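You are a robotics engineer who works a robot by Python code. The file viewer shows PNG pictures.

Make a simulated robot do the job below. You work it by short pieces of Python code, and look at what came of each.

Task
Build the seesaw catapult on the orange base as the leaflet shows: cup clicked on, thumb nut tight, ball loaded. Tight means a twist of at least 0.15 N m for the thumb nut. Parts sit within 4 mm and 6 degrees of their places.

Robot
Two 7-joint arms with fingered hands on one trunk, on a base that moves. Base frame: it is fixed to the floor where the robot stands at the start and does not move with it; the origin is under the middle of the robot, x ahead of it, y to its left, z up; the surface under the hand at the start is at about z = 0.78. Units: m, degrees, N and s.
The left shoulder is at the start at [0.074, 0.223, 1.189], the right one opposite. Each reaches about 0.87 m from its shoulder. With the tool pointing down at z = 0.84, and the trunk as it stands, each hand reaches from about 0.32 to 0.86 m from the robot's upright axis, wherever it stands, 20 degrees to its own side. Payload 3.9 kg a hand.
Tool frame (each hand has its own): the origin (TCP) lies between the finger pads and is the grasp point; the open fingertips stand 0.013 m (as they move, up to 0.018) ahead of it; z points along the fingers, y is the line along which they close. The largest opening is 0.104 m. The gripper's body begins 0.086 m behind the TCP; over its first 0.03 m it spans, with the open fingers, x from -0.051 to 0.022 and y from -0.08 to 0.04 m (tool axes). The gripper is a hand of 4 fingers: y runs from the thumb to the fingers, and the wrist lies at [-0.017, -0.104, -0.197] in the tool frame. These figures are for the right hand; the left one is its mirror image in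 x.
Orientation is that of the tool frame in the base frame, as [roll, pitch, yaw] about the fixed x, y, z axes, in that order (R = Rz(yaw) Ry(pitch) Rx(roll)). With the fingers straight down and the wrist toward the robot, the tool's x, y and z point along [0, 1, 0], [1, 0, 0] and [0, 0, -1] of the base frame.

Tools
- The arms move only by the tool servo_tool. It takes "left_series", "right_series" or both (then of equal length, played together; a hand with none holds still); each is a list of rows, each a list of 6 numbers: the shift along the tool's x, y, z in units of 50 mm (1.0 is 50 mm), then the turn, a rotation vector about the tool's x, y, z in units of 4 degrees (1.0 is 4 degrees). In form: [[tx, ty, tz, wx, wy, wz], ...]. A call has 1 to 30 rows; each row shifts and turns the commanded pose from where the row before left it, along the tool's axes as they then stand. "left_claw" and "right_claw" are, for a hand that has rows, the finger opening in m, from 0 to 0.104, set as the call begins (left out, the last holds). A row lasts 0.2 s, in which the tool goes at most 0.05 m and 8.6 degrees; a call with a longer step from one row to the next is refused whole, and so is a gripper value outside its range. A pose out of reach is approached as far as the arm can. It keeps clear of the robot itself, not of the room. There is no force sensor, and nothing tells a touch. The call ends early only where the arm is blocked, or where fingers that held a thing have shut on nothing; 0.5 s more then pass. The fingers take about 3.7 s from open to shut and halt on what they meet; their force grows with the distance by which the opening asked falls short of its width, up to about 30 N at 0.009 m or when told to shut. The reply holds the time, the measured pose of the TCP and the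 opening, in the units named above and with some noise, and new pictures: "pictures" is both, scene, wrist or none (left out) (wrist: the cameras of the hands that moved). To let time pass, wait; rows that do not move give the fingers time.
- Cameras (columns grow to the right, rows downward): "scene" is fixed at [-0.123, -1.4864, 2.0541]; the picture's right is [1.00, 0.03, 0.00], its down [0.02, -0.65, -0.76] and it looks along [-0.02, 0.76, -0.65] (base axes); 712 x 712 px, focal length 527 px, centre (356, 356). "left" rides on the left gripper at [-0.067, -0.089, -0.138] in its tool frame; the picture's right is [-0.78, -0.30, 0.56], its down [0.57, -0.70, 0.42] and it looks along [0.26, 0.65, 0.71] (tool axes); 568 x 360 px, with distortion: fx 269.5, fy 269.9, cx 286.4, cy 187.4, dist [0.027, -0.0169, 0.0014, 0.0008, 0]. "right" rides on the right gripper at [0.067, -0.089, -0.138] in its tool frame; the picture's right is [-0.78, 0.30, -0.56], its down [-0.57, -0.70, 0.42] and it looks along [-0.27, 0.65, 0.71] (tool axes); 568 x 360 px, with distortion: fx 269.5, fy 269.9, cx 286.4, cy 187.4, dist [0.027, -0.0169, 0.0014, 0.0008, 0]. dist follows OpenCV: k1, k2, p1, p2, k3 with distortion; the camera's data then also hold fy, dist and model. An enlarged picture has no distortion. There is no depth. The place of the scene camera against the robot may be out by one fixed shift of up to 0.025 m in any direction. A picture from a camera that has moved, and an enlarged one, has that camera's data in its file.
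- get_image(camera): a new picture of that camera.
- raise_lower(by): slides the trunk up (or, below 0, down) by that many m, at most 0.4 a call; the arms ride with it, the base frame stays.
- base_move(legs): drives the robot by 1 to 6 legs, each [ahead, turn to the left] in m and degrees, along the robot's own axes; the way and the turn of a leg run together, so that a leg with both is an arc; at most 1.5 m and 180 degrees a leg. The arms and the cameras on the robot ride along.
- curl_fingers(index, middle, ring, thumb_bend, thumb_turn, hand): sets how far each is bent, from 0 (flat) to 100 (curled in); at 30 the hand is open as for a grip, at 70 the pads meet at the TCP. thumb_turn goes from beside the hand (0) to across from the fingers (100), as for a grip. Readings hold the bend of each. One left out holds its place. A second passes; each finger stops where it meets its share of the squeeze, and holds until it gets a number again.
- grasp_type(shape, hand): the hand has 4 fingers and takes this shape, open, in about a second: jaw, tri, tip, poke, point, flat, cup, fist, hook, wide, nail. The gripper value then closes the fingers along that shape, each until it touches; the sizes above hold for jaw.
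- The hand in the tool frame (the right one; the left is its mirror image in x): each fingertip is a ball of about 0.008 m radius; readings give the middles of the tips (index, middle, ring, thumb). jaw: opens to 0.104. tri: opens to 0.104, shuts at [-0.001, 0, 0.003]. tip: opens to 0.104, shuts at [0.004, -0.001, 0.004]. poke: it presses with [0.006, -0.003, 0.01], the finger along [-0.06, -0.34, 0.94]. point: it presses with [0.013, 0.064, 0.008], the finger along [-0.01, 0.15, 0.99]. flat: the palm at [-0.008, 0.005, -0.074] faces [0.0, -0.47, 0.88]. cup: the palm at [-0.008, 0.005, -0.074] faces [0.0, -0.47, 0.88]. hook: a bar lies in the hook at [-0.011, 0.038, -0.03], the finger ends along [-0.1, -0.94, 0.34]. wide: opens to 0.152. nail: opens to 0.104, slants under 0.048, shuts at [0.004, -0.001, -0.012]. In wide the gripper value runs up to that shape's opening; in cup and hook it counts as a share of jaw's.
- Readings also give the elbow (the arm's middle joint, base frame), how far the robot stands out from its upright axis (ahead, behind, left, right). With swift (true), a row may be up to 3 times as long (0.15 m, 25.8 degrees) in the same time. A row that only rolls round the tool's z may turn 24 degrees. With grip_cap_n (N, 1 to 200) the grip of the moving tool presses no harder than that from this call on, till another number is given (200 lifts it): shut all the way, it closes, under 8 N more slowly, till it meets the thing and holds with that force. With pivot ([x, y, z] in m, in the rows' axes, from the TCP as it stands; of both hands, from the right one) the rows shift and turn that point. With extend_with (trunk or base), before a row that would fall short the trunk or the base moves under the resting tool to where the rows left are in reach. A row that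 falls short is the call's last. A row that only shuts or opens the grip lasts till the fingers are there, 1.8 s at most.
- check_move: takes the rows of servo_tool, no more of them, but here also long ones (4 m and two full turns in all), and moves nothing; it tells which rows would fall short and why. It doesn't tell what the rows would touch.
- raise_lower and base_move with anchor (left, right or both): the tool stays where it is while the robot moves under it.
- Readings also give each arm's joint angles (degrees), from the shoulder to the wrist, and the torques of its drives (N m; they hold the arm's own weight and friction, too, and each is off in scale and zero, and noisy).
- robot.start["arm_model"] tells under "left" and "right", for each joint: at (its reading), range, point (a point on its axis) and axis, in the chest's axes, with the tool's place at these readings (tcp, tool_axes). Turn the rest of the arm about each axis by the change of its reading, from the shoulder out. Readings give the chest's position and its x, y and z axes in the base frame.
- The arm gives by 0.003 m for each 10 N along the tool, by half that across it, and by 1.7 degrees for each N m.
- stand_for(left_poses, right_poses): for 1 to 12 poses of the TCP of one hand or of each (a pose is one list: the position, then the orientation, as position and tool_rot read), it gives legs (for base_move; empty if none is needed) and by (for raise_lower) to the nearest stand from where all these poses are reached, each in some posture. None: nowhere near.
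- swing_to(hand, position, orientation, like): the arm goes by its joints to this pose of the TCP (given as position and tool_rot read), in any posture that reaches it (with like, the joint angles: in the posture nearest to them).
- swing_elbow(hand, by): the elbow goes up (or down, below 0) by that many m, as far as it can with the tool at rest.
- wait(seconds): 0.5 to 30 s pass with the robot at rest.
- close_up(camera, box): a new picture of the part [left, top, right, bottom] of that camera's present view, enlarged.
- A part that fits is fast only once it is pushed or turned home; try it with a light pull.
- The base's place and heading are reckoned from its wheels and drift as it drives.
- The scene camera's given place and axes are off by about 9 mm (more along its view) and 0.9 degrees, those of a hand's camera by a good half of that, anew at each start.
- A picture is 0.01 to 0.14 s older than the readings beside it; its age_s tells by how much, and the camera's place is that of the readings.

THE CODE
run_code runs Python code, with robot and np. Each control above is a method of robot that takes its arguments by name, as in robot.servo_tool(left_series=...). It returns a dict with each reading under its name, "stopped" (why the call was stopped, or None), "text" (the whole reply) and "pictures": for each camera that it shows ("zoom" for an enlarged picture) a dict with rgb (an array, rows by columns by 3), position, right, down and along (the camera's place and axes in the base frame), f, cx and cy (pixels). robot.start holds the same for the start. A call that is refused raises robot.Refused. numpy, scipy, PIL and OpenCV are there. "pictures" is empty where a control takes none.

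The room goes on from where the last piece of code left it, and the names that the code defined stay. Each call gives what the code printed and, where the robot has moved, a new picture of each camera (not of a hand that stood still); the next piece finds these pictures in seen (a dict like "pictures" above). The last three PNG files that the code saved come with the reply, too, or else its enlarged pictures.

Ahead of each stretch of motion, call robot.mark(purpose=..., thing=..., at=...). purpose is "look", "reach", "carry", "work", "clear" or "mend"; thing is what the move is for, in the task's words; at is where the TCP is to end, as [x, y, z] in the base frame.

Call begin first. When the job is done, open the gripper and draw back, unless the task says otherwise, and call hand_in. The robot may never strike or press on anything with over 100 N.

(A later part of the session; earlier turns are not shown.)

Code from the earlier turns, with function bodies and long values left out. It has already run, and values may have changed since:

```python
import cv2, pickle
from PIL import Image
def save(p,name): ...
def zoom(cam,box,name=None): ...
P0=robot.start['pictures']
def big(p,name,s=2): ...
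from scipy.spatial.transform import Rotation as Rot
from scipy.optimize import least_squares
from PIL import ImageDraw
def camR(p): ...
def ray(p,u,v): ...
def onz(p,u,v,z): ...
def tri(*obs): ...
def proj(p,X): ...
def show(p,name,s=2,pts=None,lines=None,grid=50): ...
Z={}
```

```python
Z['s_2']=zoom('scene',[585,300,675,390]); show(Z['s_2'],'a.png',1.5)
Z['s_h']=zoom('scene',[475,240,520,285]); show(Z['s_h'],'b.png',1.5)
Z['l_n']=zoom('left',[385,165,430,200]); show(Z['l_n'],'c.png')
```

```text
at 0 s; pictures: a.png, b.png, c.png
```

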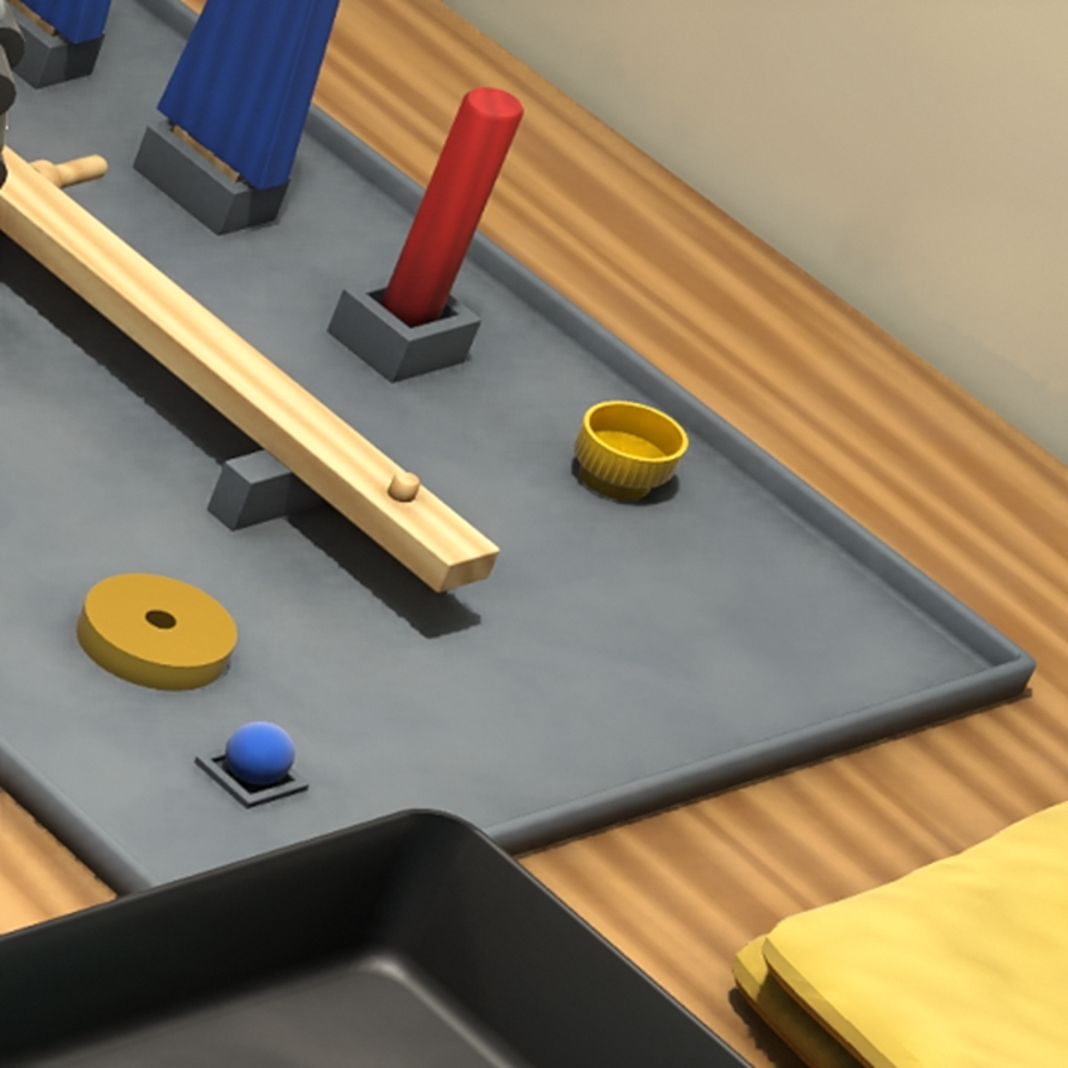

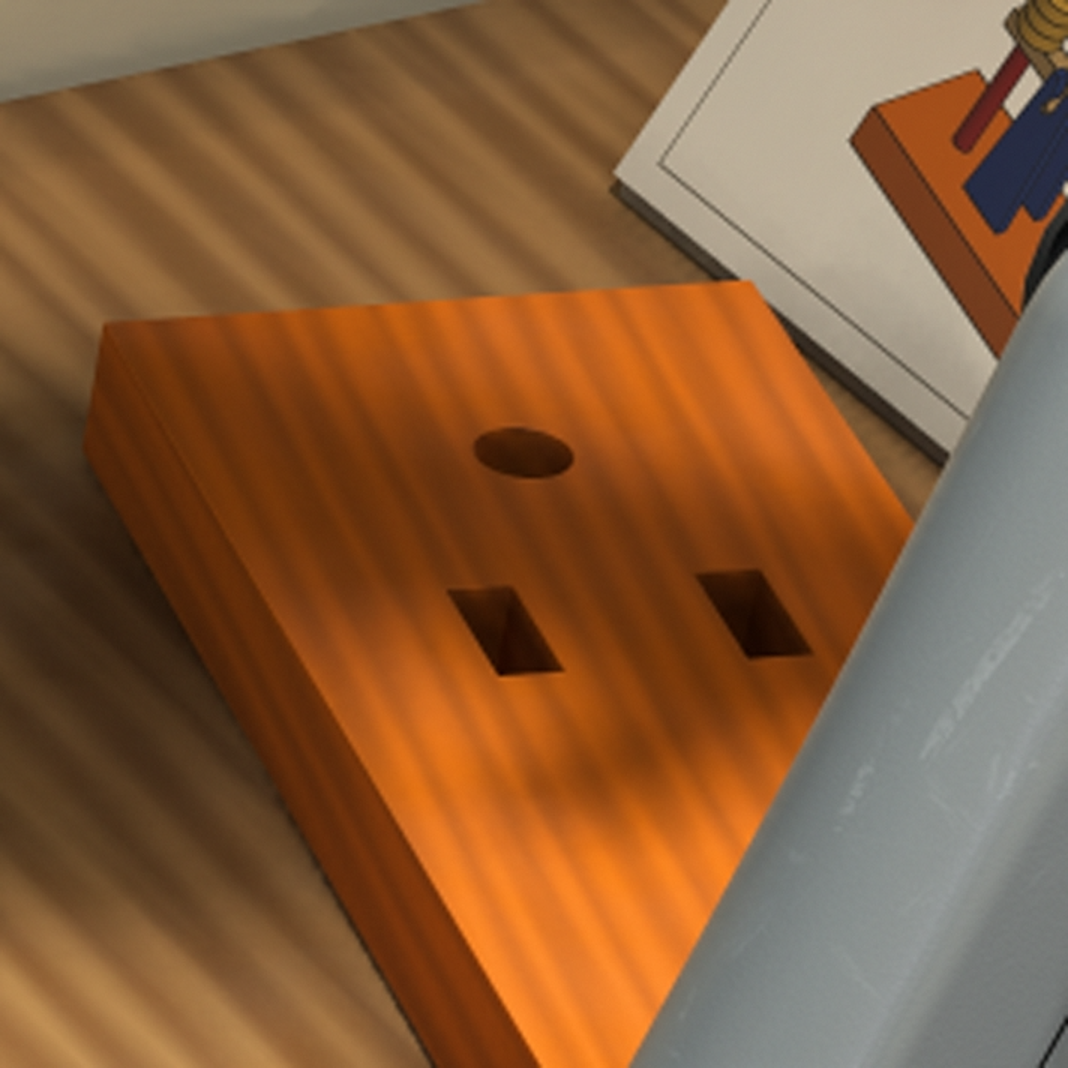

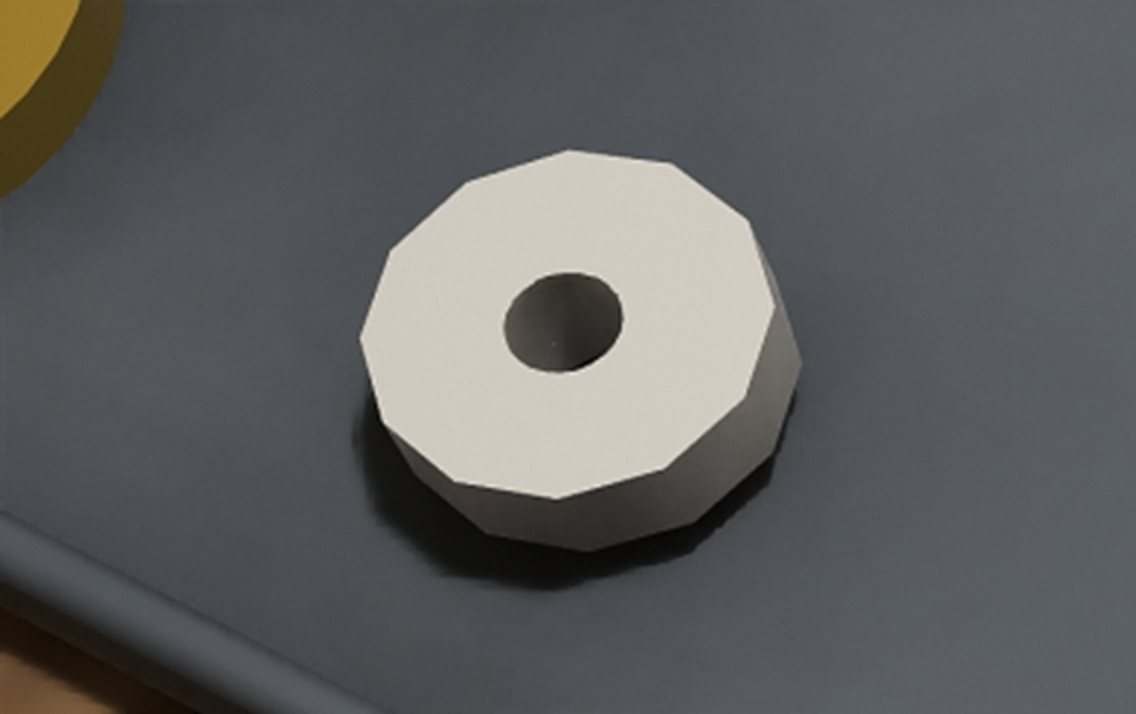

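```python
META={}  # key -> (cam, station, scale)
for k in Z: META[k]=({'l':'left','r':'right','s':'scene'}[k[0]],0,1.5 if k[0]=='s' else 2)
OBS=[]
def add(k,**pts):
    s=META[k][2]
    for n,(u,v) in pts.items():
        OBS[:]=[o for o in OBS if not(o[0]==n and o[1]==k)]
        OBS.append((n,k,(u+.5)/s-.5,(v+.5)/s-.5))
add('l_up',U1pp=(191,414),U1mp=(222,424),U1mm=(297,324),U1pm=(263,316),U2pp=(398,134),U2mp=(434,138),U2mm=(506,37),U2pm=(470,33),
 U1bmp=(357,655),U1bmm=(456,520),U2bmp=(536,407),U2bmm=(636,272),H1bmp=(405,686),H1bmm=(488,573),H2bmp=(583,441),H2bmm=(665,329),
 H3tpp=(681,134),H3tmp=(768,142),H3tmm=(828,63),H3bmp=(780,184),H3bmm=(839,104),stud=(661,475),Asp=(616,643),Asm=(683,669),dB=(1092,409),
 B1tmm=(788,652),B1tmp=(764,689),B1bmm=(805,689),axm=(999,425))
add('s_up',U1mp=(375,149),U1pp=(404,143),U1mm=(437,198),U1pm=(467,191),U2mp=(563,289),U2pp=(592,282),U2mm=(629,340),U2pm=(660,332),U2bmp=(454,524),U2bmm=(553,605),
 H2bmp=(430,580),H2bmm=(516,649),post=(790,519),H3tmp=(640,705),H3tmm=(707,758),H3bmp=(625,745),H3bmm=(691,796),dB=(214,711),dC=(457,1035),Alm=(748,981),Alp=(796,965),Asm=(111,457),cup=(932,847),peg=(702,895))
add('r_up',dA=(124,149),stud=(363,95),Asm=(198,243),Asp=(239,188),dB=(755,659),U2bmp=(699,191),U2bmm=(918,287),H2bmp=(705,277),H2bmm=(884,352),U1bmm=(499,98),H1bmm=(472,175),H1bmp=(250,81),axm=(671,547),B1tmp=(219,354),B1tmm=(294,382),B1bmm=(301,449))
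add('l_2',post=(106,203),cup=(268,206),peg=(634,132),Alp=(664,62),Alm=(741,60),dC=(1016,218),dB=(484,698),B2tmp=(642,321),B2tmm=(667,285),B2bmp=(644,372))
add('r_2',post=(399,118),H3tmp=(234,403),H3tmm=(358,459),H3tpp=(254,330),H3bmp=(220,455),H3bmm=(339,507),cup=(612,487))
add('r_3',dC=(480,296),ball=(688,405),Alm=(634,69),Alp=(636,18),B2tmp=(342,36),B2tmm=(388,51),B2bmp=(321,79))
add('l_3',dA=(295,150),nut=(499,247),Opm=(501,544))
add('l_4',Opm=(635,76),Omm=(1057,501),S2pm=(120,651),S2mm=(139,695))
add('s_b',Omp=(101,199),Opp=(392,180),Opm=(703,647),nut=(924,742))
add('s_h',Omp=(105,323),Opp=(750,280),hole=(523,453),S1mp=(447,590),S1pp=(511,586),S1pm=(566,671),S1mm=(500,676),S2mp=(694,574),S2pp=(758,569),S2pm=(813,654),S2mm=(749,659))
add('s_2',ball=(260,753),dC=(160,619),B2tmp=(224,462),B2tmm=(251,485),B2bmp=(208,508))
CORR={c:np.zeros(6) for c in('left','right','scene')}; ST={}; PT={}
def fix(p,cam,st=None,corr=None,stc=None):
    c=(CORR[cam] if corr is None else corr)
    if stc is None: stc=ST.get((cam,st),np.zeros(6))
    c=c+stc
    R=camR(p); U,_,Vt=np.linalg.svd(R); R=U@Vt
    q=dict(p); q['position']=np.array(p['position'])+R@c[:3]; R=R@Rot.from_rotvec(c[3:]).as_matrix()
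    q['right'],q['down'],q['along']=R.T; return q
def F(k): return fix(Z[k],META[k][0],META[k][1])
LEVEL=[['Opm','Omm','Omp','Opp','hole','S1mp','S1pp','S1pm','S1mm','S2mp','S2pp','S2pm','S2mm'],['dA','dB','dC'],['H1bmp','H1bmm','H2bmp','H2bmm','H3bmp','H3bmm','B1bmm','B2bmp'],['Asp','Asm','Alm','Alp'],['B1tmm','B1tmp','B2tmp','B2tmm']]
def bundle(verbose=True,sp=0.0004,sr=0.05):
    names=sorted({o[0] for o in OBS}); lev=[n for g in LEVEL for n in g]
    names=[n for n in names if len({META[o[1]][:2] for o in OBS if o[0]==n})>1 or n in lev]
    obs=[o for o in OBS if o[0] in names]
    for n in names:
        if n not in PT:
            oo=[(F(o[1]),o[2],o[3]) for o in obs if o[0]==n]
            PT[n]=tri(*oo)[0] if len({META[o[1]][:2] for o in obs if o[0]==n})>1 else onz(*oo[0],0.81)
    sts=sorted({META[o[1]][:2] for o in obs if META[o[1]][0]!='scene'}); cams=['left','right','scene']
    keys=sorted({o[1] for o in obs}); idx={k:[names.index(o[0]) for o in obs if o[1]==k] for k in keys}; uv={k:np.array([o[2:] for o in obs if o[1]==k]) for k in keys}
    def un(x):
        return {c:x[6*i:6*i+6] for i,c in enumerate(cams)},{s:x[18+6*i:24+6*i] for i,s in enumerate(sts)},x[18+6*len(sts):].reshape(-1,3)
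    def res(x,det=False):
        C,S,X=un(x); r=[]; D={}
        for k in keys:
            cam,st,s=META[k]; q=fix(Z[k],cam,corr=C[cam],stc=S.get((cam,st),np.zeros(6)))
            e=(proj(q,X[idx[k]])-uv[k]); D[k]=e*s; r.append(e.ravel()/0.7)
        if det: return D
        for c in cams:
            r.append(C[c][:3]/(0.02 if c=='scene' else 0.003)); r.append(C[c][3:]/np.radians(0.6 if c=='scene' else 0.35))
        for s in sts: r.append(S[s][:3]/sp); r.append(S[s][3:]/np.radians(sr))
        for g in LEVEL:
            z=np.array([X[names.index(n),2] for n in g if n in names]); r.append((z-z.mean())/0.0002)
        return np.concatenate(r)
    x0=np.concatenate([CORR[c] for c in cams]+[ST.get(s,np.zeros(6)) for s in sts]+[PT[n] for n in names])
    sol=least_squares(res,x0,x_scale=0.001,loss='soft_l1',f_scale=2.5)
    C,S,X=un(sol.x); CORR.update(C); ST.update(S); PT.update(dict(zip(names,X)))
    D=res(sol.x,True); sd=np.sqrt(np.diag(np.linalg.pinv(sol.jac.T@sol.jac)))
    for i,c in enumerate(cams): print(c,'mm',C[c][:3]*1000,'deg',np.degrees(C[c][3:]),'sd',np.round(sd[6*i:6*i+3]*1000,1),np.round(np.degrees(sd[6*i+3:6*i+6]),2))
    for k in keys:
        e=np.linalg.norm(D[k],axis=1)
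        if verbose or e.max()>3: print(k,'rms %.1f max %.1f'%(np.sqrt((e**2).mean()),e.max()),names[idx[k][e.argmax()]])
    return names
for n in bundle(): print(n,PT[n])
```

```text
left mm [-2.489   2.2059 -2.1381] deg [-0.4859  0.2065  0.3356] sd [2.7 2.5 2.4] [0.19 0.19 0.19]
right mm [2.0095 0.9027 3.3312] deg [ 0.3042 -0.3921  0.8172] sd [2.5 2.4 2.5] [0.19 0.18 0.2 ]
scene mm [ 9.218   4.8155 25.6563] deg [-0.1751 -0.1661  0.2102] sd [ 9.4  6.3 17. ] [0.1  0.22 0.2 ]
l_2 rms 0.7 max 1.1 peg
l_3 rms 0.4 max 0.6 Opm
l_4 rms 0.4 max 0.8 S2mm
l_up rms 1.0 max 1.8 H1bmp
r_2 rms 1.0 max 1.3 cup
r_3 rms 0.6 max 0.9 Alm
r_up rms 1.1 max 2.5 U2bmm
s_2 rms 0.5 max 0.8 B2bmp
s_b rms 0.6 max 1.0 Opp
s_h rms 0.2 max 0.4 Opp
s_up rms 0.8 max 2.2 U2bmm
Alm [ 0.7853 -0.0002  0.82  ]
Alp [0.8023 0.0075 0.8201]
Asm [0.6686 0.2693 0.82  ]
Asp [0.6864 0.277  0.82  ]
B1bmm [0.6625 0.2469 0.7897]
B1tmm [0.6627 0.2468 0.808 ]
B1tmp [0.6578 0.2571 0.8082]
B2bmp [0.7418 0.0626 0.7897]
B2tmm [0.7464 0.0519 0.8081]
B2tmp [0.7415 0.0627 0.8081]
H1bmm [0.7557 0.287  0.7897]
H1bmp [0.7393 0.3247 0.7896]
H2bmm [0.791  0.2056 0.7898]
H2bmp [0.7747 0.243  0.7897]
H3bmm [0.8213 0.1282 0.7898]
H3bmp [0.8097 0.155  0.7897]
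H3tmm [0.8215 0.1281 0.8057]
H3tmp [0.8093 0.1549 0.8064]
H3tpp [0.8359 0.1666 0.806 ]
Omm [0.425  0.3102 0.814 ]
Omp [0.3717 0.6604 0.814 ]
Opm [0.552  0.3294 0.8141]
Opp [0.4979 0.6797 0.814 ]
S1mm [0.4257 0.5342 0.814 ]
S1mp [0.421  0.5642 0.814 ]
S1pm [0.4381 0.5362 0.814 ]
S1pp [0.433  0.5659 0.814 ]
S2mm [0.4724 0.5414 0.814 ]
S2mp [0.4677 0.571  0.814 ]
S2pm [0.4845 0.5432 0.814 ]
S2pp [0.4799 0.5731 0.814 ]
U1bmm [0.763  0.2861 0.8087]
U1mm [0.7585 0.2937 0.9073]
U1mp [0.7469 0.3224 0.9075]
U1pm [0.7697 0.2986 0.9069]
U1pp [0.7579 0.327  0.907 ]
U2bmm [0.7975 0.2043 0.8091]
U2bmp [0.7791 0.2492 0.8084]
U2mm [0.7935 0.2124 0.9073]
U2mp [0.7818 0.2408 0.9071]
U2pm [0.8046 0.2169 0.9073]
U2pp [0.7927 0.2457 0.9067]
axm [0.6779 0.1789 0.8142]
ball [ 0.7149 -0.0627  0.7986]
cup [0.874  0.0815 0.8082]
dA [0.6945 0.3102 0.7989]
dB [0.6769 0.1576 0.7989]
dC [ 0.7044 -0.0026  0.7989]
hole [0.4433 0.614  0.814 ]
nut [0.626  0.2838 0.8038]
peg [0.781  0.0327 0.8267]
post [0.8281 0.1472 0.8855]
stud [0.6876 0.25   0.8626]
at 0 s; pictures: none, as the robot has not moved
```

```python
S0=fix(P0['scene'],'scene'); L0=fix(P0['left'],'left',0); R0=fix(P0['right'],'right',0)
th=np.radians(23.4); A_=np.array([np.cos(th),np.sin(th),0]); L_=np.array([-np.sin(th),np.cos(th),0])
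al=lambda X:np.array([X@A_,X@L_,X[2]])
print('edge',al(onz(S0,680,529,.784)),al(onz(S0,560,400,.784)),al(onz(F('s_b'),0/1.5,775/1.5,.784)),al(onz(R0,100,352,.784)))
print('leaflet low',al(onz(F('s_b'),330/1.5,137/1.5,.784)),al(onz(F('l_3'),168/2,397/2,.784)))
print('leaflet top right',tri((S0,604,231),(L0,206,95)), al(tri((S0,604,231),(L0,206,95))[0]))
print('robot base',onz(S0,451,462,.22),onz(S0,345,462,.22))
print('black tray',al(onz(S0,621,368,.83)),al(onz(S0,568,386,.83)))
AM=robot.start['arm_model']
def fk(hand,q,pts=False):
    m=AM[hand]; R=np.eye(3); t=np.zeros(3); P=[]; AX=[]
    for i in range(7):
        a=np.array(m['axis'][i]); a/=np.linalg.norm(a); p=np.array(m['point'][i])
        P.append(R@p+t); AX.append(R@a)
        Ri=Rot.from_rotvec(a*np.radians(q[i]-m['at'][i])).as_matrix()
        t=t+R@(p-Ri@p); R=R@Ri
    x=R@np.array(m['tcp'])+t; Rt=R@np.array(m['tool_axes']).T
    return (x,Rt,np.array(P),np.array(AX)) if pts else (x,Rt)
def Rz(d): return Rot.from_euler('z',d,degrees=True).as_matrix()
RD=np.array([[0,1,0],[1,0,0],[0,0,-1.]]).T
def down(yaw,lean=0,pitch=0): return Rz(yaw)@RD@Rot.from_euler('y',lean,degrees=True).as_matrix()@Rot.from_euler('x',pitch,degrees=True).as_matrix()
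def ik(hand,X,R,stand,q0=None):
    x,y,h,z=stand; Xc=Rz(-h)@(np.array(X)-[x,y,z]); Rc=Rz(-h)@R
    m=AM[hand]; lo,hi=np.array(m['range']).T; q=np.clip(np.array(m['at'] if q0 is None else q0,float),lo+3,hi-3)
    def f(q):
        a,b=fk(hand,q); return np.r_[(a-Xc)*1000,np.degrees(Rot.from_matrix(b@Rc.T).as_rotvec())*3,0.3*((q-(lo+hi)/2)/(hi-lo)*2)**3]
    s=least_squares(f,q,bounds=(lo+1,hi-1),max_nfev=60); return s.x,np.linalg.norm(s.fun[:6])
for h in('left','right'):
    print(h,fk(h,robot.start[h+'_joint angles'])[0])
    for e in (2,10,20,30,40,60):
        q=list(AM[h]['at']); q[3]=e; P=fk(h,q,True)[2]; print(e,np.linalg.norm(P[5]-P[1]).round(3),end='; ')
z=zoom('scene',[330,300,570,540])
```

```text
edge [ 0.3684 -0.9197  0.784 ] [ 0.3773 -0.417   0.784 ] [0.3722 0.1453 0.784 ] [ 0.3729 -0.1881  0.784 ]
leaflet low [0.7578 0.5103 0.784 ] [0.7547 0.0928 0.784 ]
leaflet top right (array([0.7917, 0.4424, 1.0454]), [0.4, 0.4]) [0.9023 0.0916 1.0454]
robot base [ 0.2362 -0.0581  0.22  ] [-0.2153 -0.0712  0.22  ]
black tray [ 0.6257 -0.4021  0.83  ] [ 0.4029 -0.407   0.83  ]
left [ 0.4955  0.3866 -0.1191]
2 0.635; 10 0.64; 20 0.642; 30 0.639; 40 0.631; 60 0.601; right [ 0.4958 -0.0736 -0.1637]
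2 0.634; 10 0.634; 20 0.631; 30 0.623; 40 0.611; 60 0.572;
at 0 s; pictures: 026_zoom.png
```

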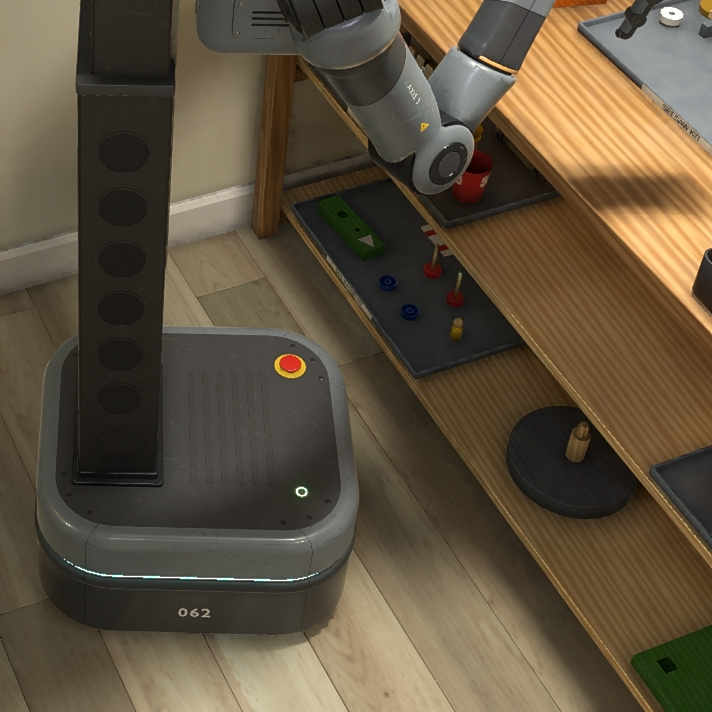

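```python
print('wall',al(onz(S0,300,408,0)),al(onz(S0,200,431,0)))
W=lambda a,l,z=0:a*A_+l*L_+np.array([0,0,z])
def yawrange(hand,X,stand,step=10):
    x,y,h,z=stand; sh=np.array([x,y,0])+Rz(h)@np.array([.074,.223 if hand=='left' else -.223,0])
    y0=round(np.degrees(np.arctan2(X[1]-sh[1],X[0]-sh[0]))); q0,e=ik(hand,X,down(y0),stand)
    if e>1: return None,round(e)
    out=[]
    for sg in(-1,1):
        q=q0;yy=y0
        while abs(yy-y0)<200:
            q2,e=ik(hand,X,down(yy+sg*step),stand,q)
            if e>1:break
            q=q2;yy+=sg*step
        out.append(yy)
    return out,np.round(q0)
tg=dict(U1=[.758,.310,.88],U2=[.793,.229,.88],post=[.828,.147,.87],cup=[.874,.0815,.803],dA=[.6945,.31,.80],dB=[.677,.158,.8],dC=[.704,0,.8],nut=[.626,.284,.8],ball=[.715,-.063,.8],S1=[.429,.55,.88],S2=[.476,.557,.88],stud=[.443,.614,.94],peg=[.479,.381,.915])
for nm,st in dict(A=(*W(.095,.18)[:2],23.4,1.12),B=(*W(.056,.042)[:2],60,1.16)).items():
    print(nm,st)
    for n,X in tg.items(): print('  ',n,'R',yawrange('right',X,st),'L',yawrange('left',X,st))
```

```text
wall [-0.2662  0.6005  0.    ] [-0.7841  0.6354  0.    ]
A (np.float64(0.01570006912571771), np.float64(0.20292488223342076), 23.4, 1.12)
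   U1 R ([-64, 96], array([ 43.,  13.,  -8.,  78.,  12., -81.,  15.])) L (None, 8)
   U2 R ([-72, 88], array([ 42.,  16.,   0.,  77.,   9., -81.,  13.])) L (None, 44)
   post R ([-70, 70], array([ 42.,  19.,   8.,  71.,   7., -78.,  12.])) L (None, 89)
   cup R ([-56, 44], array([ 45.,  26.,   6.,  50.,  11., -63.,  13.])) L (None, 157)
   dA R ([-92, 128], array([ 28.,  16., -18.,  90.,  12., -76.,  22.])) L ([-50, 40], array([ 82.,  10., -89.,  58.,  62., -42.,  47.]))
   dB R ([-156, 214], array([ 12.,  28., -10., 108.,  14., -80.,  29.])) L ([-32, 8], array([ 86., -12., -89.,  41.,  69., -41.,  36.]))
   dC R ([-163, 197], array([  9.,  20.,  14., 104.,   7., -81.,  19.])) L (None, 71)
   nut R ([-81, 229], array([ 16.,  17., -19., 108.,   9., -81.,  23.])) L ([-84, 76], array([ 78.,  20., -88.,  82.,  49., -48.,  58.]))
   ball R ([-159, 121], array([  7.,  27.,  17., 100.,  11., -79.,  22.])) L (None, 112)
   S1 R ([-76, 184], array([ 41.,   1., -46.,  99.,  19., -87.,  26.])) L ([-185, 155], array([ 24.,  54., -34., 133.,  32., -83.,  52.]))
   S2 R ([-60, 160], array([ 45.,   1., -42.,  92.,  20., -84.,  26.])) L ([-186, 154], array([ 36.,  57., -44., 124.,  38., -77.,  55.]))
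   stud R ([-35, 145], array([ 66.,   7., -53.,  87.,  39., -79.,  37.])) L ([-178, 162], array([ 32.,  64., -30., 128.,  46., -83.,  55.]))
   peg R ([-91, 249], array([  25.,   11.,  -32.,  126.,   13., -103.,   24.])) L ([-207, 143], array([ 49.,  41., -53., 127.,  39., -84.,  52.]))
B (np.float64(0.03471404763164215), np.float64(0.060785976154274925), 60, 1.16)
   U1 R ([-109, 151], array([ 20.,  20.,  21.,  96.,   5., -85.,  13.])) L (None, 103)
   U2 R ([-118, 142], array([ 10.,  31.,  22.,  98.,  13., -83.,  22.])) L (None, 138)
   post R ([-107, 123], array([  7.,  32.,  31.,  95.,  12., -82.,  21.])) L (None, 186)
   cup R ([-94, 86], array([  7.,  33.,  35.,  79.,  10., -69.,  20.])) L (None, 262)
   dA R ([-125, 235], array([  4.,  21.,  10., 103.,   7., -75.,  21.])) L (None, 70)
   dB R ([-171, 219], array([-14.,  14.,  21., 120.,   4., -77.,  25.])) L (None, 78)
   dC R ([-192, 198], array([-24.,  14.,  36., 120.,   7., -76.,  32.])) L (None, 156)
   nut R ([-153, 237], array([ -6.,  14.,   7., 117.,   3., -78.,  20.])) L (None, 19)
   ball R ([-190, 190], array([-25.,  14.,  42., 117.,   8., -76.,  34.])) L (None, 194)
   S1 R ([-77, 203], array([ 27.,  12., -22., 101.,  11., -85.,  20.])) L ([-50, 130], array([ 75.,  31., -82.,  90.,  49., -54.,  58.]))
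   S2 R ([-61, 179], array([ 30.,  13., -18.,  96.,  12., -83.,  19.])) L ([-32, 108], array([ 78.,  21., -82.,  76.,  54., -51.,  51.]))
   stud R ([-37, 163], array([ 45.,  16., -25.,  88.,  21., -85.,  25.])) L ([-26, 114], array([ 78.,  28., -73.,  78.,  56., -59.,  47.]))
   peg R ([-20, 260], array([  7.,  16., -10., 132.,   7., -99.,  20.])) L ([-76, 124], array([ 70.,  14., -72.,  95.,  43., -67.,  50.]))
at 0 s; pictures: none, as the robot has not moved
```

```python
Z['s_w']=zoom('scene',[160,220,460,520]); META['s_w']=('scene',0,1.5); show(Z['s_w'],'a.png',1.5)
Z['s_w2']=zoom('scene',[400,120,620,340]); META['s_w2']=('scene',0,1.5); show(Z['s_w2'],'b.png',1.5)
```

```text
at 0 s; pictures: a.png, b.png
```

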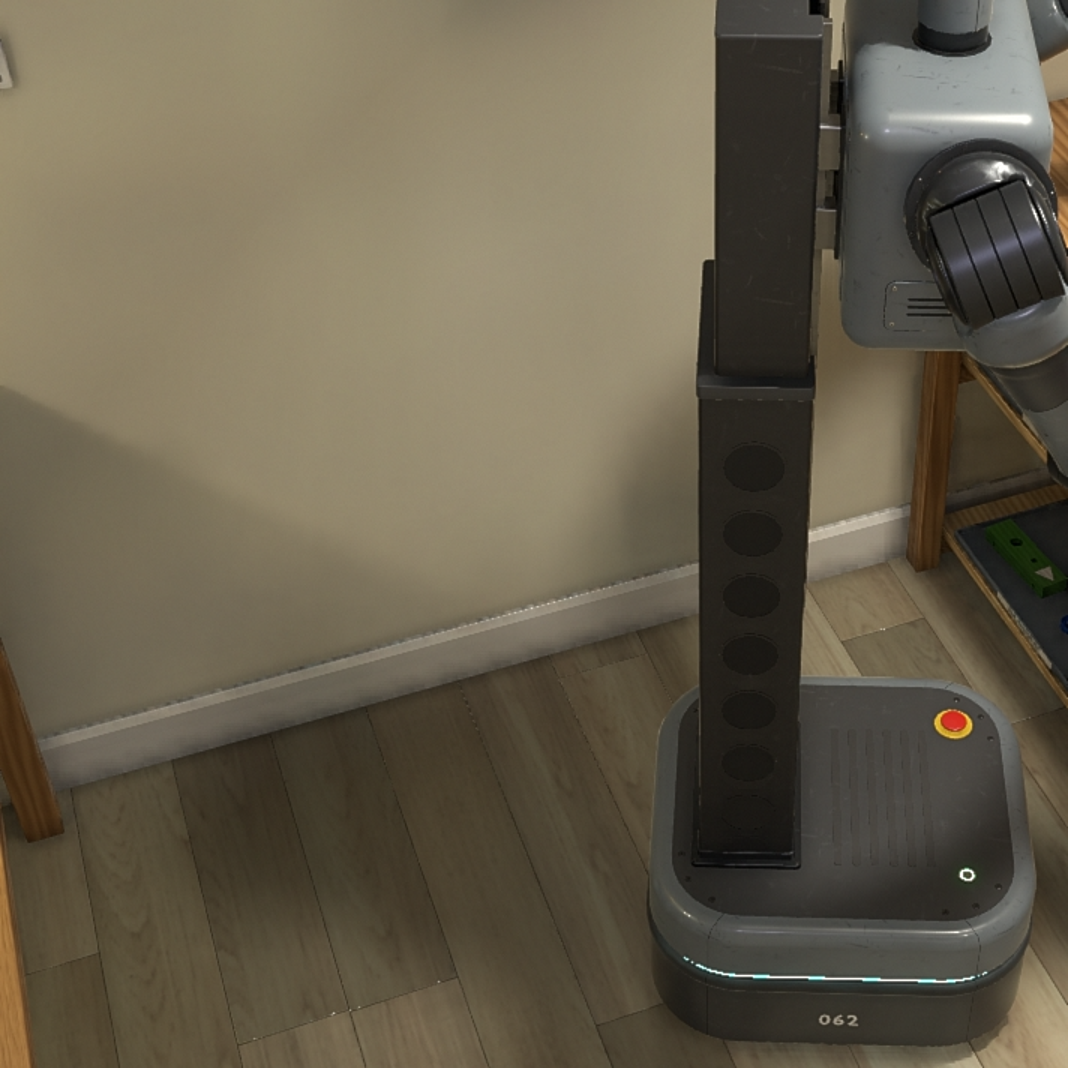

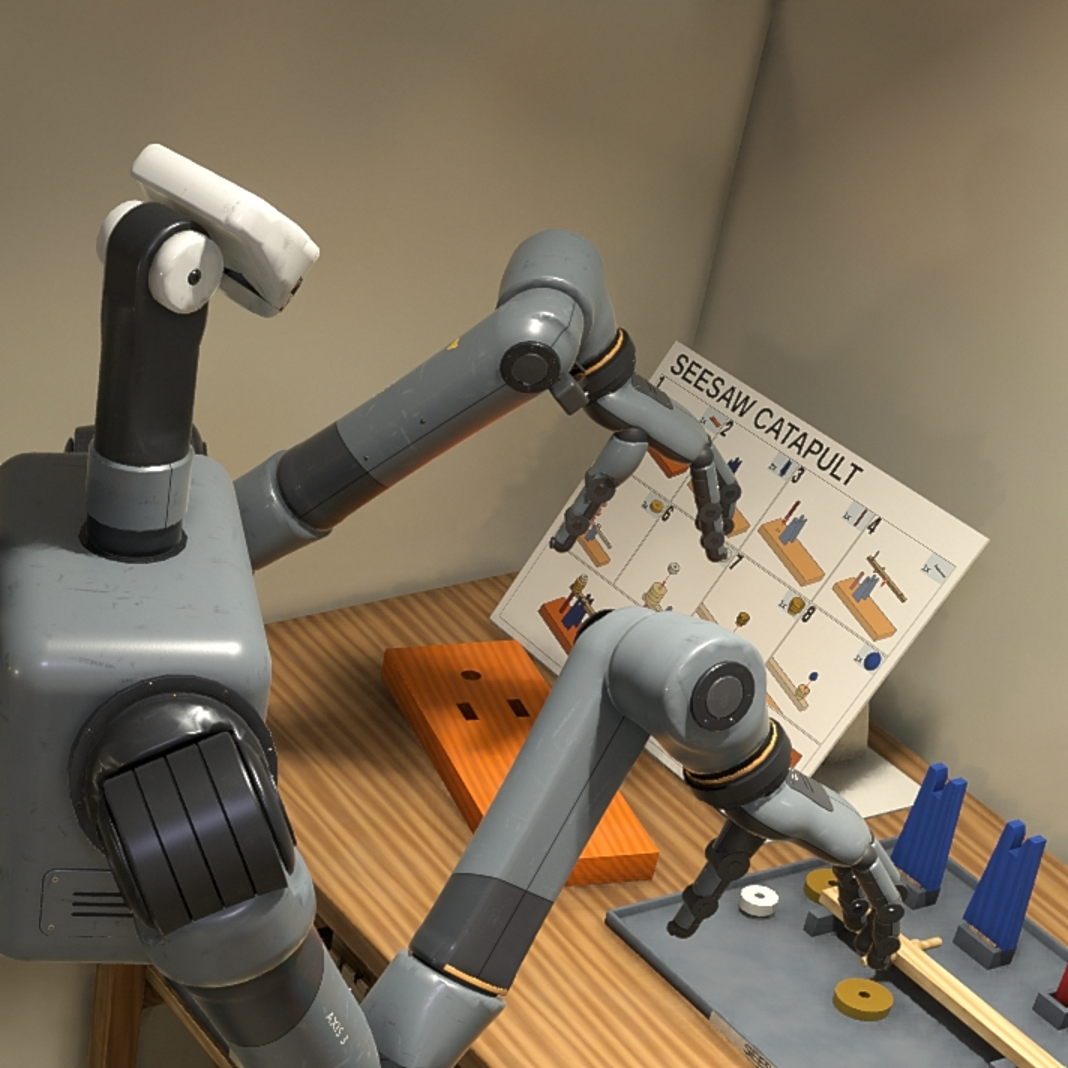

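```python
def oz(k,u,v,z):
    s=META[k][2]; return onz(F(k),(u+.5)/s-.5,(v+.5)/s-.5,z)
for uv in[(72,788),(465,680),(697,615),(888,561)]: print('wall',al(oz('s_w',*uv,0)))
print('leg',al(oz('s_w',915,573,0)),al(oz('s_w',906,559,0)))
print('table left',al(oz('s_w2',268,624,.784)),al(oz('s_w2',515,572,.784)),'back',al(oz('s_w2',1060,850,.784)))
for uv in[(1012,720),(985,692),(950,680),(1030,880),(1010,940),(653,880)]: print('robot',oz('s_w',*uv,.24))
for nm,st in dict(C=(*W(.07,.0)[:2],48,1.16),D=(*W(.055,.0)[:2],60,1.16)).items():
    print(nm,st)
    for n,X in tg.items(): print('  ',n,'R',yawrange('right',X,st),'L',yawrange('left',X,st))
```

```text
wall [-0.8866  0.6042  0.    ]
wall [-0.3187  0.5987  0.    ]
wall [0.0496 0.5976 0.    ]
wall [0.3739 0.5977 0.    ]
leg [0.4011 0.5572 0.    ] [0.4023 0.5912 0.    ]
table left [0.5544 0.5858 0.784 ] [0.8357 0.5844 0.784 ] back [ 0.9899 -0.0071  0.784 ]
robot [0.2246 0.15   0.24  ]
robot [0.1943 0.1974 0.24  ]
robot [0.1505 0.2173 0.24  ]
robot [ 0.2223 -0.1004  0.24  ]
robot [ 0.191  -0.1852  0.24  ]
robot [-0.2198 -0.1132  0.24  ]
C (np.float64(0.06424282379787868), np.float64(0.02780035234443464), 48, 1.16)
   U1 R ([-72, 138], array([ 30.,  17.,   2.,  88.,   8., -81.,  15.])) L (None, 41)
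   U2 R ([-90, 130], array([ 26.,  16.,  12.,  91.,   4., -83.,  11.])) L (None, 66)
   post R ([-99, 131], array([ 23.,  19.,  20.,  91.,   4., -82.,  12.])) L (None, 104)
   cup R ([-86, 94], array([ 18.,  26.,  20.,  80.,   8., -70.,  17.])) L (None, 173)
   dA R ([-98, 162], array([ 17.,  19.,  -9.,  95.,   9., -73.,  22.])) L (None, 9)
   dB R ([-161, 229], array([ -4.,  18.,   2., 116.,   4., -77.,  23.])) L (None, 3)
   dC R ([-181, 209], array([-15.,  14.,  19., 121.,   4., -77.,  25.])) L (None, 68)
   nut R ([-135, 245], array([  6.,  18., -13., 110.,   6., -76.,  23.])) L ([-46, 64], array([ 72.,   3., -84.,  65.,  46., -46.,  48.]))
   ball R ([-190, 200], array([-21.,  21.,  22., 121.,   8., -76.,  34.])) L (None, 103)
   S1 R ([-24, 156], array([ 42.,  -0., -33.,  82.,  13., -78.,  20.])) L ([-87, 173], array([ 47.,  43., -53., 103.,  36., -69.,  49.]))
   S2 R ([-17, 143], array([ 44.,  -1., -26.,  75.,  12., -76.,  16.])) L ([-58, 142], array([ 57.,  40., -61.,  92.,  41., -63.,  50.]))
   stud R ([6, 126], array([ 60.,  -4., -28.,  62.,  19., -75.,  19.])) L ([-52, 148], array([ 56.,  43., -50.,  93.,  44., -71.,  45.]))
   peg R ([-84, 266], array([ 23.,  18., -29., 120.,  14., -94.,  26.])) L ([-144, 166], array([ 53.,  31., -59., 111.,  35., -77.,  49.]))
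D (np.float64(0.050476504412618965), np.float64(0.02184313398491293), 60, 1.16)
   U1 R ([-85, 145], array([ 23.,  18.,  19.,  93.,   4., -84.,  11.])) L (None, 90)
   U2 R ([-114, 146], array([ 16.,  24.,  23.,  97.,   7., -85.,  16.])) L (None, 121)
   post R ([-113, 127], array([  8.,  31.,  27.,  96.,  12., -82.,  21.])) L (None, 164)
   cup R ([-90, 90], array([  7.,  31.,  32.,  82.,  10., -70.,  21.])) L (None, 237)
   dA R ([-111, 179], array([  8.,  20.,   6., 101.,   7., -75.,  21.])) L (None, 57)
   dB R ([-165, 225], array([-12.,  14.,  16., 120.,   4., -78.,  23.])) L (None, 57)
   dC R ([-187, 203], array([-25.,  15.,  30., 123.,   6., -76.,  33.])) L (None, 127)
   nut R ([-138, 242], array([ -3.,  18.,   2., 115.,   5., -77.,  22.])) L (None, 6)
   ball R ([-195, 195], array([-26.,  13.,  38., 121.,   7., -76.,  33.])) L (None, 164)
   S1 R ([-44, 186], array([ 34.,  11., -24.,  93.,  13., -82.,  20.])) L ([-47, 133], array([ 70.,  32., -75.,  87.,  48., -56.,  53.]))
   S2 R ([-39, 161], array([ 37.,  16., -24.,  88.,  16., -79.,  24.])) L ([-28, 102], array([ 75.,  22., -77.,  73.,  52., -53.,  48.]))
   stud R ([-14, 146], array([ 52.,  16., -29.,  79.,  25., -79.,  25.])) L ([-23, 107], array([ 77.,  29., -71.,  75.,  57., -59.,  44.]))
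   peg R ([-16, 264], array([ 12.,  18., -14., 127.,  10., -97.,  22.])) L ([-83, 127], array([ 67.,  18., -69.,  96.,  42., -68.,  48.]))
at 0 s; pictures: none, as the robot has not moved
```

```python
r=robot.get_image(camera='left'); print(r.keys(), r['text'], r['pictures']['left']['position'])
import time; time.sleep(0.3)
r=robot.get_image(camera='left'); print(r['text'], r['pictures']['left']['position'])
LAST=dict(robot.start)
def meas(h,r=None):
    r=r or LAST; return np.array(r[h+'_position']),Rot.from_euler('xyz',r[h+'_tool_rot'],degrees=True).as_matrix()
CMD={h:meas(h) for h in('left','right')}
def path(start,wps,v=0.04,w=7.0,n=None,ease=True,blend=0.03):
    # poses through waypoints, corners rounded, eased at both ends
    P=[start]+list(wps); dense=[]; 
    for (a,Ra),(b,Rb) in zip(P[:-1],P[1:]):
        rv=Rot.from_matrix(Rb@Ra.T).as_rotvec(); c=max(np.linalg.norm(np.array(b)-a)/v,np.degrees(np.linalg.norm(rv))/w,1e-3); m=max(2,int(c*40))
        for t in np.arange(m)/m: dense.append(np.r_[np.array(a)+(np.array(b)-a)*t,Rot.from_matrix(Rot.from_rotvec(rv*t).as_matrix()@Ra).as_quat()])
    dense.append(np.r_[P[-1][0],Rot.from_matrix(P[-1][1]).as_quat()]); D=np.array(dense)
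    for i in range(1,len(D)):
        if D[i,3:]@D[i-1,3:]<0: D[i,3:]*=-1
    if len(wps)>1 and blend>0:
        k=int(blend/v*40); E=D.copy()
        for i in range(len(D)):
            j=min(k,i,len(D)-1-i); E[i]=D[i-j:i+j+1].mean(0)
        D=E
    c=(len(D)-1)/40
    if n is None: n=max(1,int(np.ceil(c+(1.4 if ease and c>1 else 0))))
    sp=np.ones(n)
    if ease and n>2: sp[0]=.45; sp[-1]=.35
    s=np.cumsum(sp)/sp.sum(); out=[]
    for t in s:
        x=t*(len(D)-1); i=min(int(x),len(D)-2); d=D[i]+(D[i+1]-D[i])*(x-i); out.append((d[:3],Rot.from_quat(d[3:]).as_matrix()))
    return out
def rows(start,poses):
    out=[]; p,R=start
    for q,S in poses:
        out.append([float(x) for x in np.r_[R.T@(q-p)/0.05,np.degrees(Rot.from_matrix(R.T@S).as_rotvec())/4]]); p,R=q,S
    return out
LOG=[]; STN=0
def took(r):
    global LAST,STN; LAST=r; STN+=1; LOG.append((STN,{k:v for k,v in r.items() if k!='pictures'},dict(CMD)))
def report(h):
    p,R=meas(h); c,Rc=CMD[h]
    print(f"[{STN}] t={LAST['time']} {h} p={p} err_mm={np.round((p-c)*1000,1)} err_deg={np.round(np.degrees(Rot.from_matrix(R@Rc.T).as_rotvec()),2)} open={LAST[h+'_opening']} stop={LAST['stopped']}\n    q={LAST[h+'_joint angles']} tau={LAST[h+'_joint torques']}")
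def play(left=None,right=None,quiet=False,**kw):
    S={h:p for h,p in(('left',left),('right',right)) if p}; n=max(len(p) for p in S.values())
    for h in S: S[h]=S[h]+[S[h][-1]]*(n-len(S[h])); kw[h+'_series']=rows(CMD[h],S[h])
    r=robot.servo_tool(**kw)
    for h in S: CMD[h]=S[h][-1]
    took(r)
    if r['stopped']:
        print(r['text'])
        for h in S: CMD[h]=meas(h)
        raise RuntimeError('stopped: '+str(r['stopped']))
    if not quiet:
        for h in S: report(h)
    return r
def go(h,*wps,claw=None,v=0.04,w=7.0,n=None,blend=0.03,**kw):
    if claw is not None: kw[h+'_claw']=claw
    return play(**{h:path(CMD[h],[(np.array(a,float),b) for a,b in wps],v,w,n,blend=blend)},**kw)
def chk(h,*wps):
    print(robot.check_move(**{h+'_series':rows(CMD[h],path(CMD[h],[(np.array(a,float),b) for a,b in wps],0.06,10,blend=0))})['text'])
def mark(purpose,thing,at): robot.mark(purpose=purpose,thing=thing,at=[float(x) for x in at])
stand=(*W(.095,0)[:2],48,1.189)
park=W(.38,.47,.90); park0=Rz(-48)@(park-W(.095,0)); print(park,park0)
chk('left',(park0,down(-28)))
for n,h,yw in[('U1','right',23.4),('U2','right',23.4),('S1','right',8.7),('S2','right',8.7),('dA','left',5),('dB','left',-5),('nut','left',5)]:
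    print(n,ik(h,tg[n],down(yw),stand))
print(yawrange('left',tg['stud'],stand),yawrange('right',tg['stud'],stand))
print('shelf',al(oz('s_w',945,535,.11)),al(oz('s_w',1065,700,.11)))
```

```text
dict_keys(['stopped', 'text', 'taken', 'pictures']) taken [0.4063 0.3202 1.2073]
taken [0.4063 0.3202 1.2073]
[0.1621 0.5823 0.9   ] [0.4548 0.3087 0.9   ]
every row is in reach
left fingertips at the last pose, as now bent (base frame): [[0.501, 0.27, 0.898], [0.513, 0.289, 0.897], [0.524, 0.311, 0.901], [0.401, 0.336, 0.9]]
U1 (array([ 24.2989,  20.7677,  -7.9863,  91.5239,   2.1017, -82.2662,  37.8668]), np.float64(0.006210789179315098))
U2 (array([ 18.9196,  17.9836,   6.2187,  95.8846,   2.1247, -81.7774,  23.5629]), np.float64(0.004387665678633519))
S1 (array([  52.3941,   -9.0745,  -47.4188,   60.5565,   -2.727 , -101.598 ,   93.9207]), np.float64(0.0018961704554392761))
S2 (array([ 54.1287,  -7.7501, -42.6167,  55.7968,  -3.8162, -96.7573,  89.6148]), np.float64(0.00635814486800864))
dA (array([ 79.2787, -17.1582, -95.5173,  27.4946,  74.6821, -33.0506,  30.2754]), np.float64(0.0059222346659114685))
dB (array([ 78.0808, -19.9332, -94.8112,  43.2107,  57.2623, -37.2104,  44.8629]), np.float64(0.001679508253346023))
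nut (array([ 66.4671,   4.4951, -84.8782,  69.2251,  38.0415, -47.271 ,  52.4588]), np.float64(0.0005832119641086431))
([-62, 158], array([ 48.,  44., -47.,  98.,  39., -71.,  45.])) ([8, 138], array([ 56.,  -1., -35.,  68.,  21., -74.,  22.]))
shelf [0.4218 0.5145 0.11  ] [0.4206 0.1518 0.11  ]
at 0 s; pictures: scene
```

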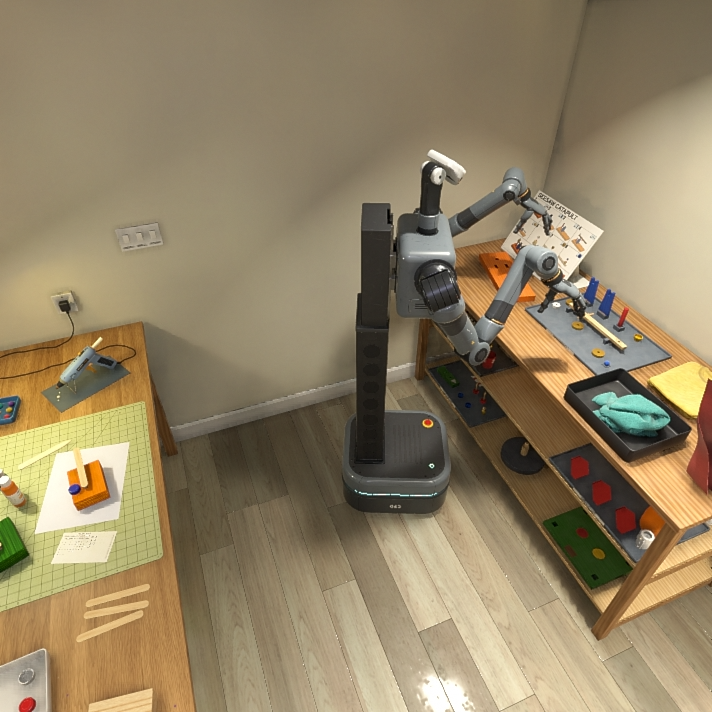

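```python
mark('reach','stand at the orange base and kit tray',park0)
go('left',(park0,down(-28)))
def snap(key,cam,box=None,at=None,half=None,name=None,**kw):
    if at is not None:
        p=fix(robot.get_image(camera=cam)['pictures'][cam],cam); u,v=proj(p,np.array(at,float))[0]
        H,Wd=p['rgb'].shape[:2]; hw=half; hh=half*H/Wd
        u=np.clip(u,hw,Wd-hw); v=np.clip(v,hh,H-hh); box=[u-hw,v-hh,u+hw,v+hh]
    Z[key]=zoom(cam,box) if box is not None else robot.get_image(camera=cam)['pictures'][cam]
    META[key]=(cam,STN,1.5 if cam=='scene' else 2)
    if name: show(F(key),name,META[key][2],**kw)
    return Z[key]
snap('l1','left',name='a.png',pts=list(PT.values()))
print(LAST['text'])
```

```text
[1] t=1.8 left p=[0.4523 0.3067 0.9024] err_mm=[-2.5 -2.   2.4] err_deg=[ 0.09 -0.05  0.2 ] open=0.1039 stop=None
    q=[-11.1, 38.9, 7.1, 134.0, 49.8, -80.0, -6.0] tau=[6.15, 6.19, 5.49, 6.37, -0.63, 0.81, 0.03]
time: 1.8
left_position: [0.4523, 0.3067, 0.9024]
left_tool_rot: [180.0, -0.1, 62.2]
left_opening: 0.1039
left_shape: jaw
left_bend: [30.0, 30.0, 30.0, 30.0, 98.0]
left_fingertips: [[-0.0122, 0.0591, 0.0033], [0.0113, 0.0602, 0.0041], [0.0343, 0.0601, -0.0002], [-0.0001, -0.0598, 0.0003]]
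left_joint angles: [-11.1, 38.9, 7.1, 134.0, 49.8, -80.0, -6.0]
left_joint torques: [6.15, 6.19, 5.49, 6.37, -0.63, 0.81, 0.03]
left_elbow: [0.0413, 0.4059, 0.9652]
right_position: [0.4972, -0.0733, 1.0254]
right_tool_rot: [179.9, 0.0, 90.0]
right_opening: 0.1038
right_shape: jaw
right_bend: [30.0, 30.0, 30.0, 30.0, 98.0]
right_fingertips: [[0.0117, 0.0587, 0.0028], [-0.0106, 0.06, 0.0037], [-0.0346, 0.0589, 0.0006], [-0.0001, -0.0596, 0.0005]]
right_joint angles: [24.4, -6.1, -25.1, 124.4, -15.4, -115.1, 23.5]
right_joint torques: [11.13, -2.88, -0.18, 4.5, -0.52, 0.8, 0.0]
right_elbow: [0.2115, -0.1719, 0.9376]
left joints allow a turn about the tool's z of: [200.0, -110.0]
trunk travel left (down, up): [-0.641, 0.299]
robot x, y, heading: [0.0021, 0.0004, 0.2]
stands out: [0.574, 0.235, 0.484, 0.29]
chest position: [0.0009, 0.0004, 1.1888]
chest axes: [[1.0, 0.0, -0.0001], [0.0, 1.0, -0.0001], [0.0001, 0.0001, 1.0]]
at 2 s; pictures: scene, left, a.png
```

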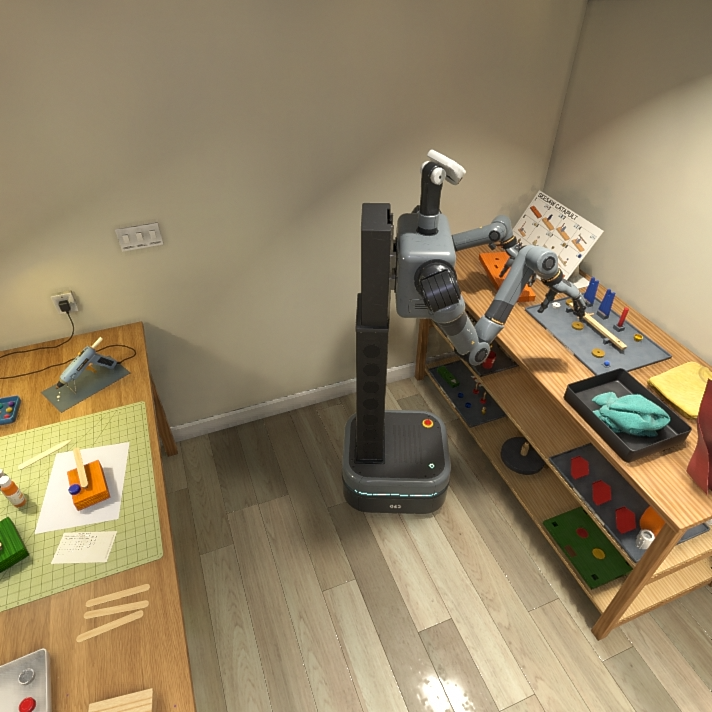

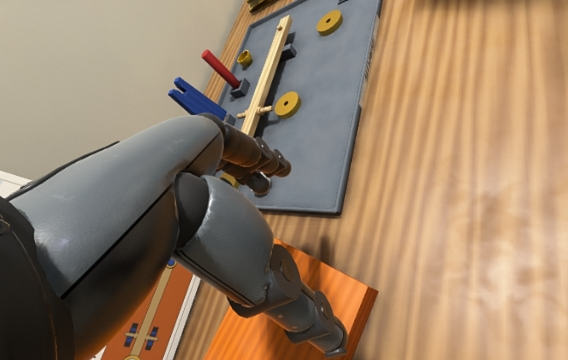

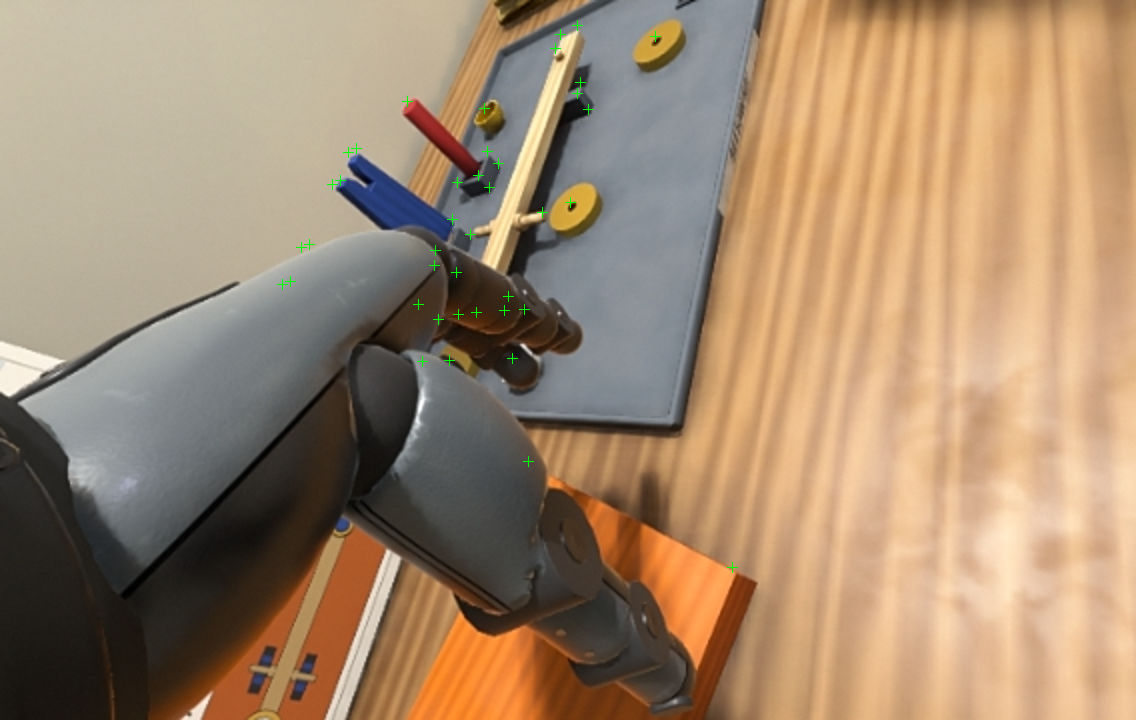

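```python
def camtcp(p,h):
    Rc=np.array([[-0.78,-0.30,0.56],[0.57,-0.70,0.42],[0.26,0.65,0.71]]) 
    _,R=meas(h); return np.array(p['position'])-R@np.array([-.067 if h=='left' else .067,-.089,-.138]), R.T@(np.array(p['position'])-meas(h)[0]), R.T@camR(p)
print(camtcp(Z['l1'],'left'))
def fkw(h,r=None):
    r=r or LAST; x,R=fk(h,r[h+'_joint angles']); C=np.array(r['chest axes']).T; return C@x+r['chest position'],C@R
print(fkw('left'))
_,R=meas('left',robot.start); print(R.T@(P0['left']['position']-meas('left',robot.start)[0]),R.T@camR(P0['left']))
snap('l1a','left',[160,5,350,125],name='a.png')
snap('l1b','left',[90,260,230,360],name='b.png')
snap('s1','scene',[515,190,585,260],name='c.png')
```

```text
(array([0.4511, 0.3083, 0.9007]), array([-0.0662, -0.0908, -0.1363]), array([[-0.7755,  0.573 ,  0.2647],
       [-0.296 , -0.7007,  0.6492],
       [ 0.5574,  0.4252,  0.7131]]))
(array([0.4532, 0.3073, 0.9017]), array([[ 0.4666,  0.8844,  0.0028],
       [ 0.8844, -0.4666, -0.    ],
       [ 0.0013,  0.0025, -1.    ]]))
[-0.0671 -0.0891 -0.1395] [[-0.7761  0.5731  0.2632]
 [-0.2984 -0.7013  0.6474]
 [ 0.5555  0.424   0.7153]]
at 2 s; pictures: a.png, b.png, c.png
```

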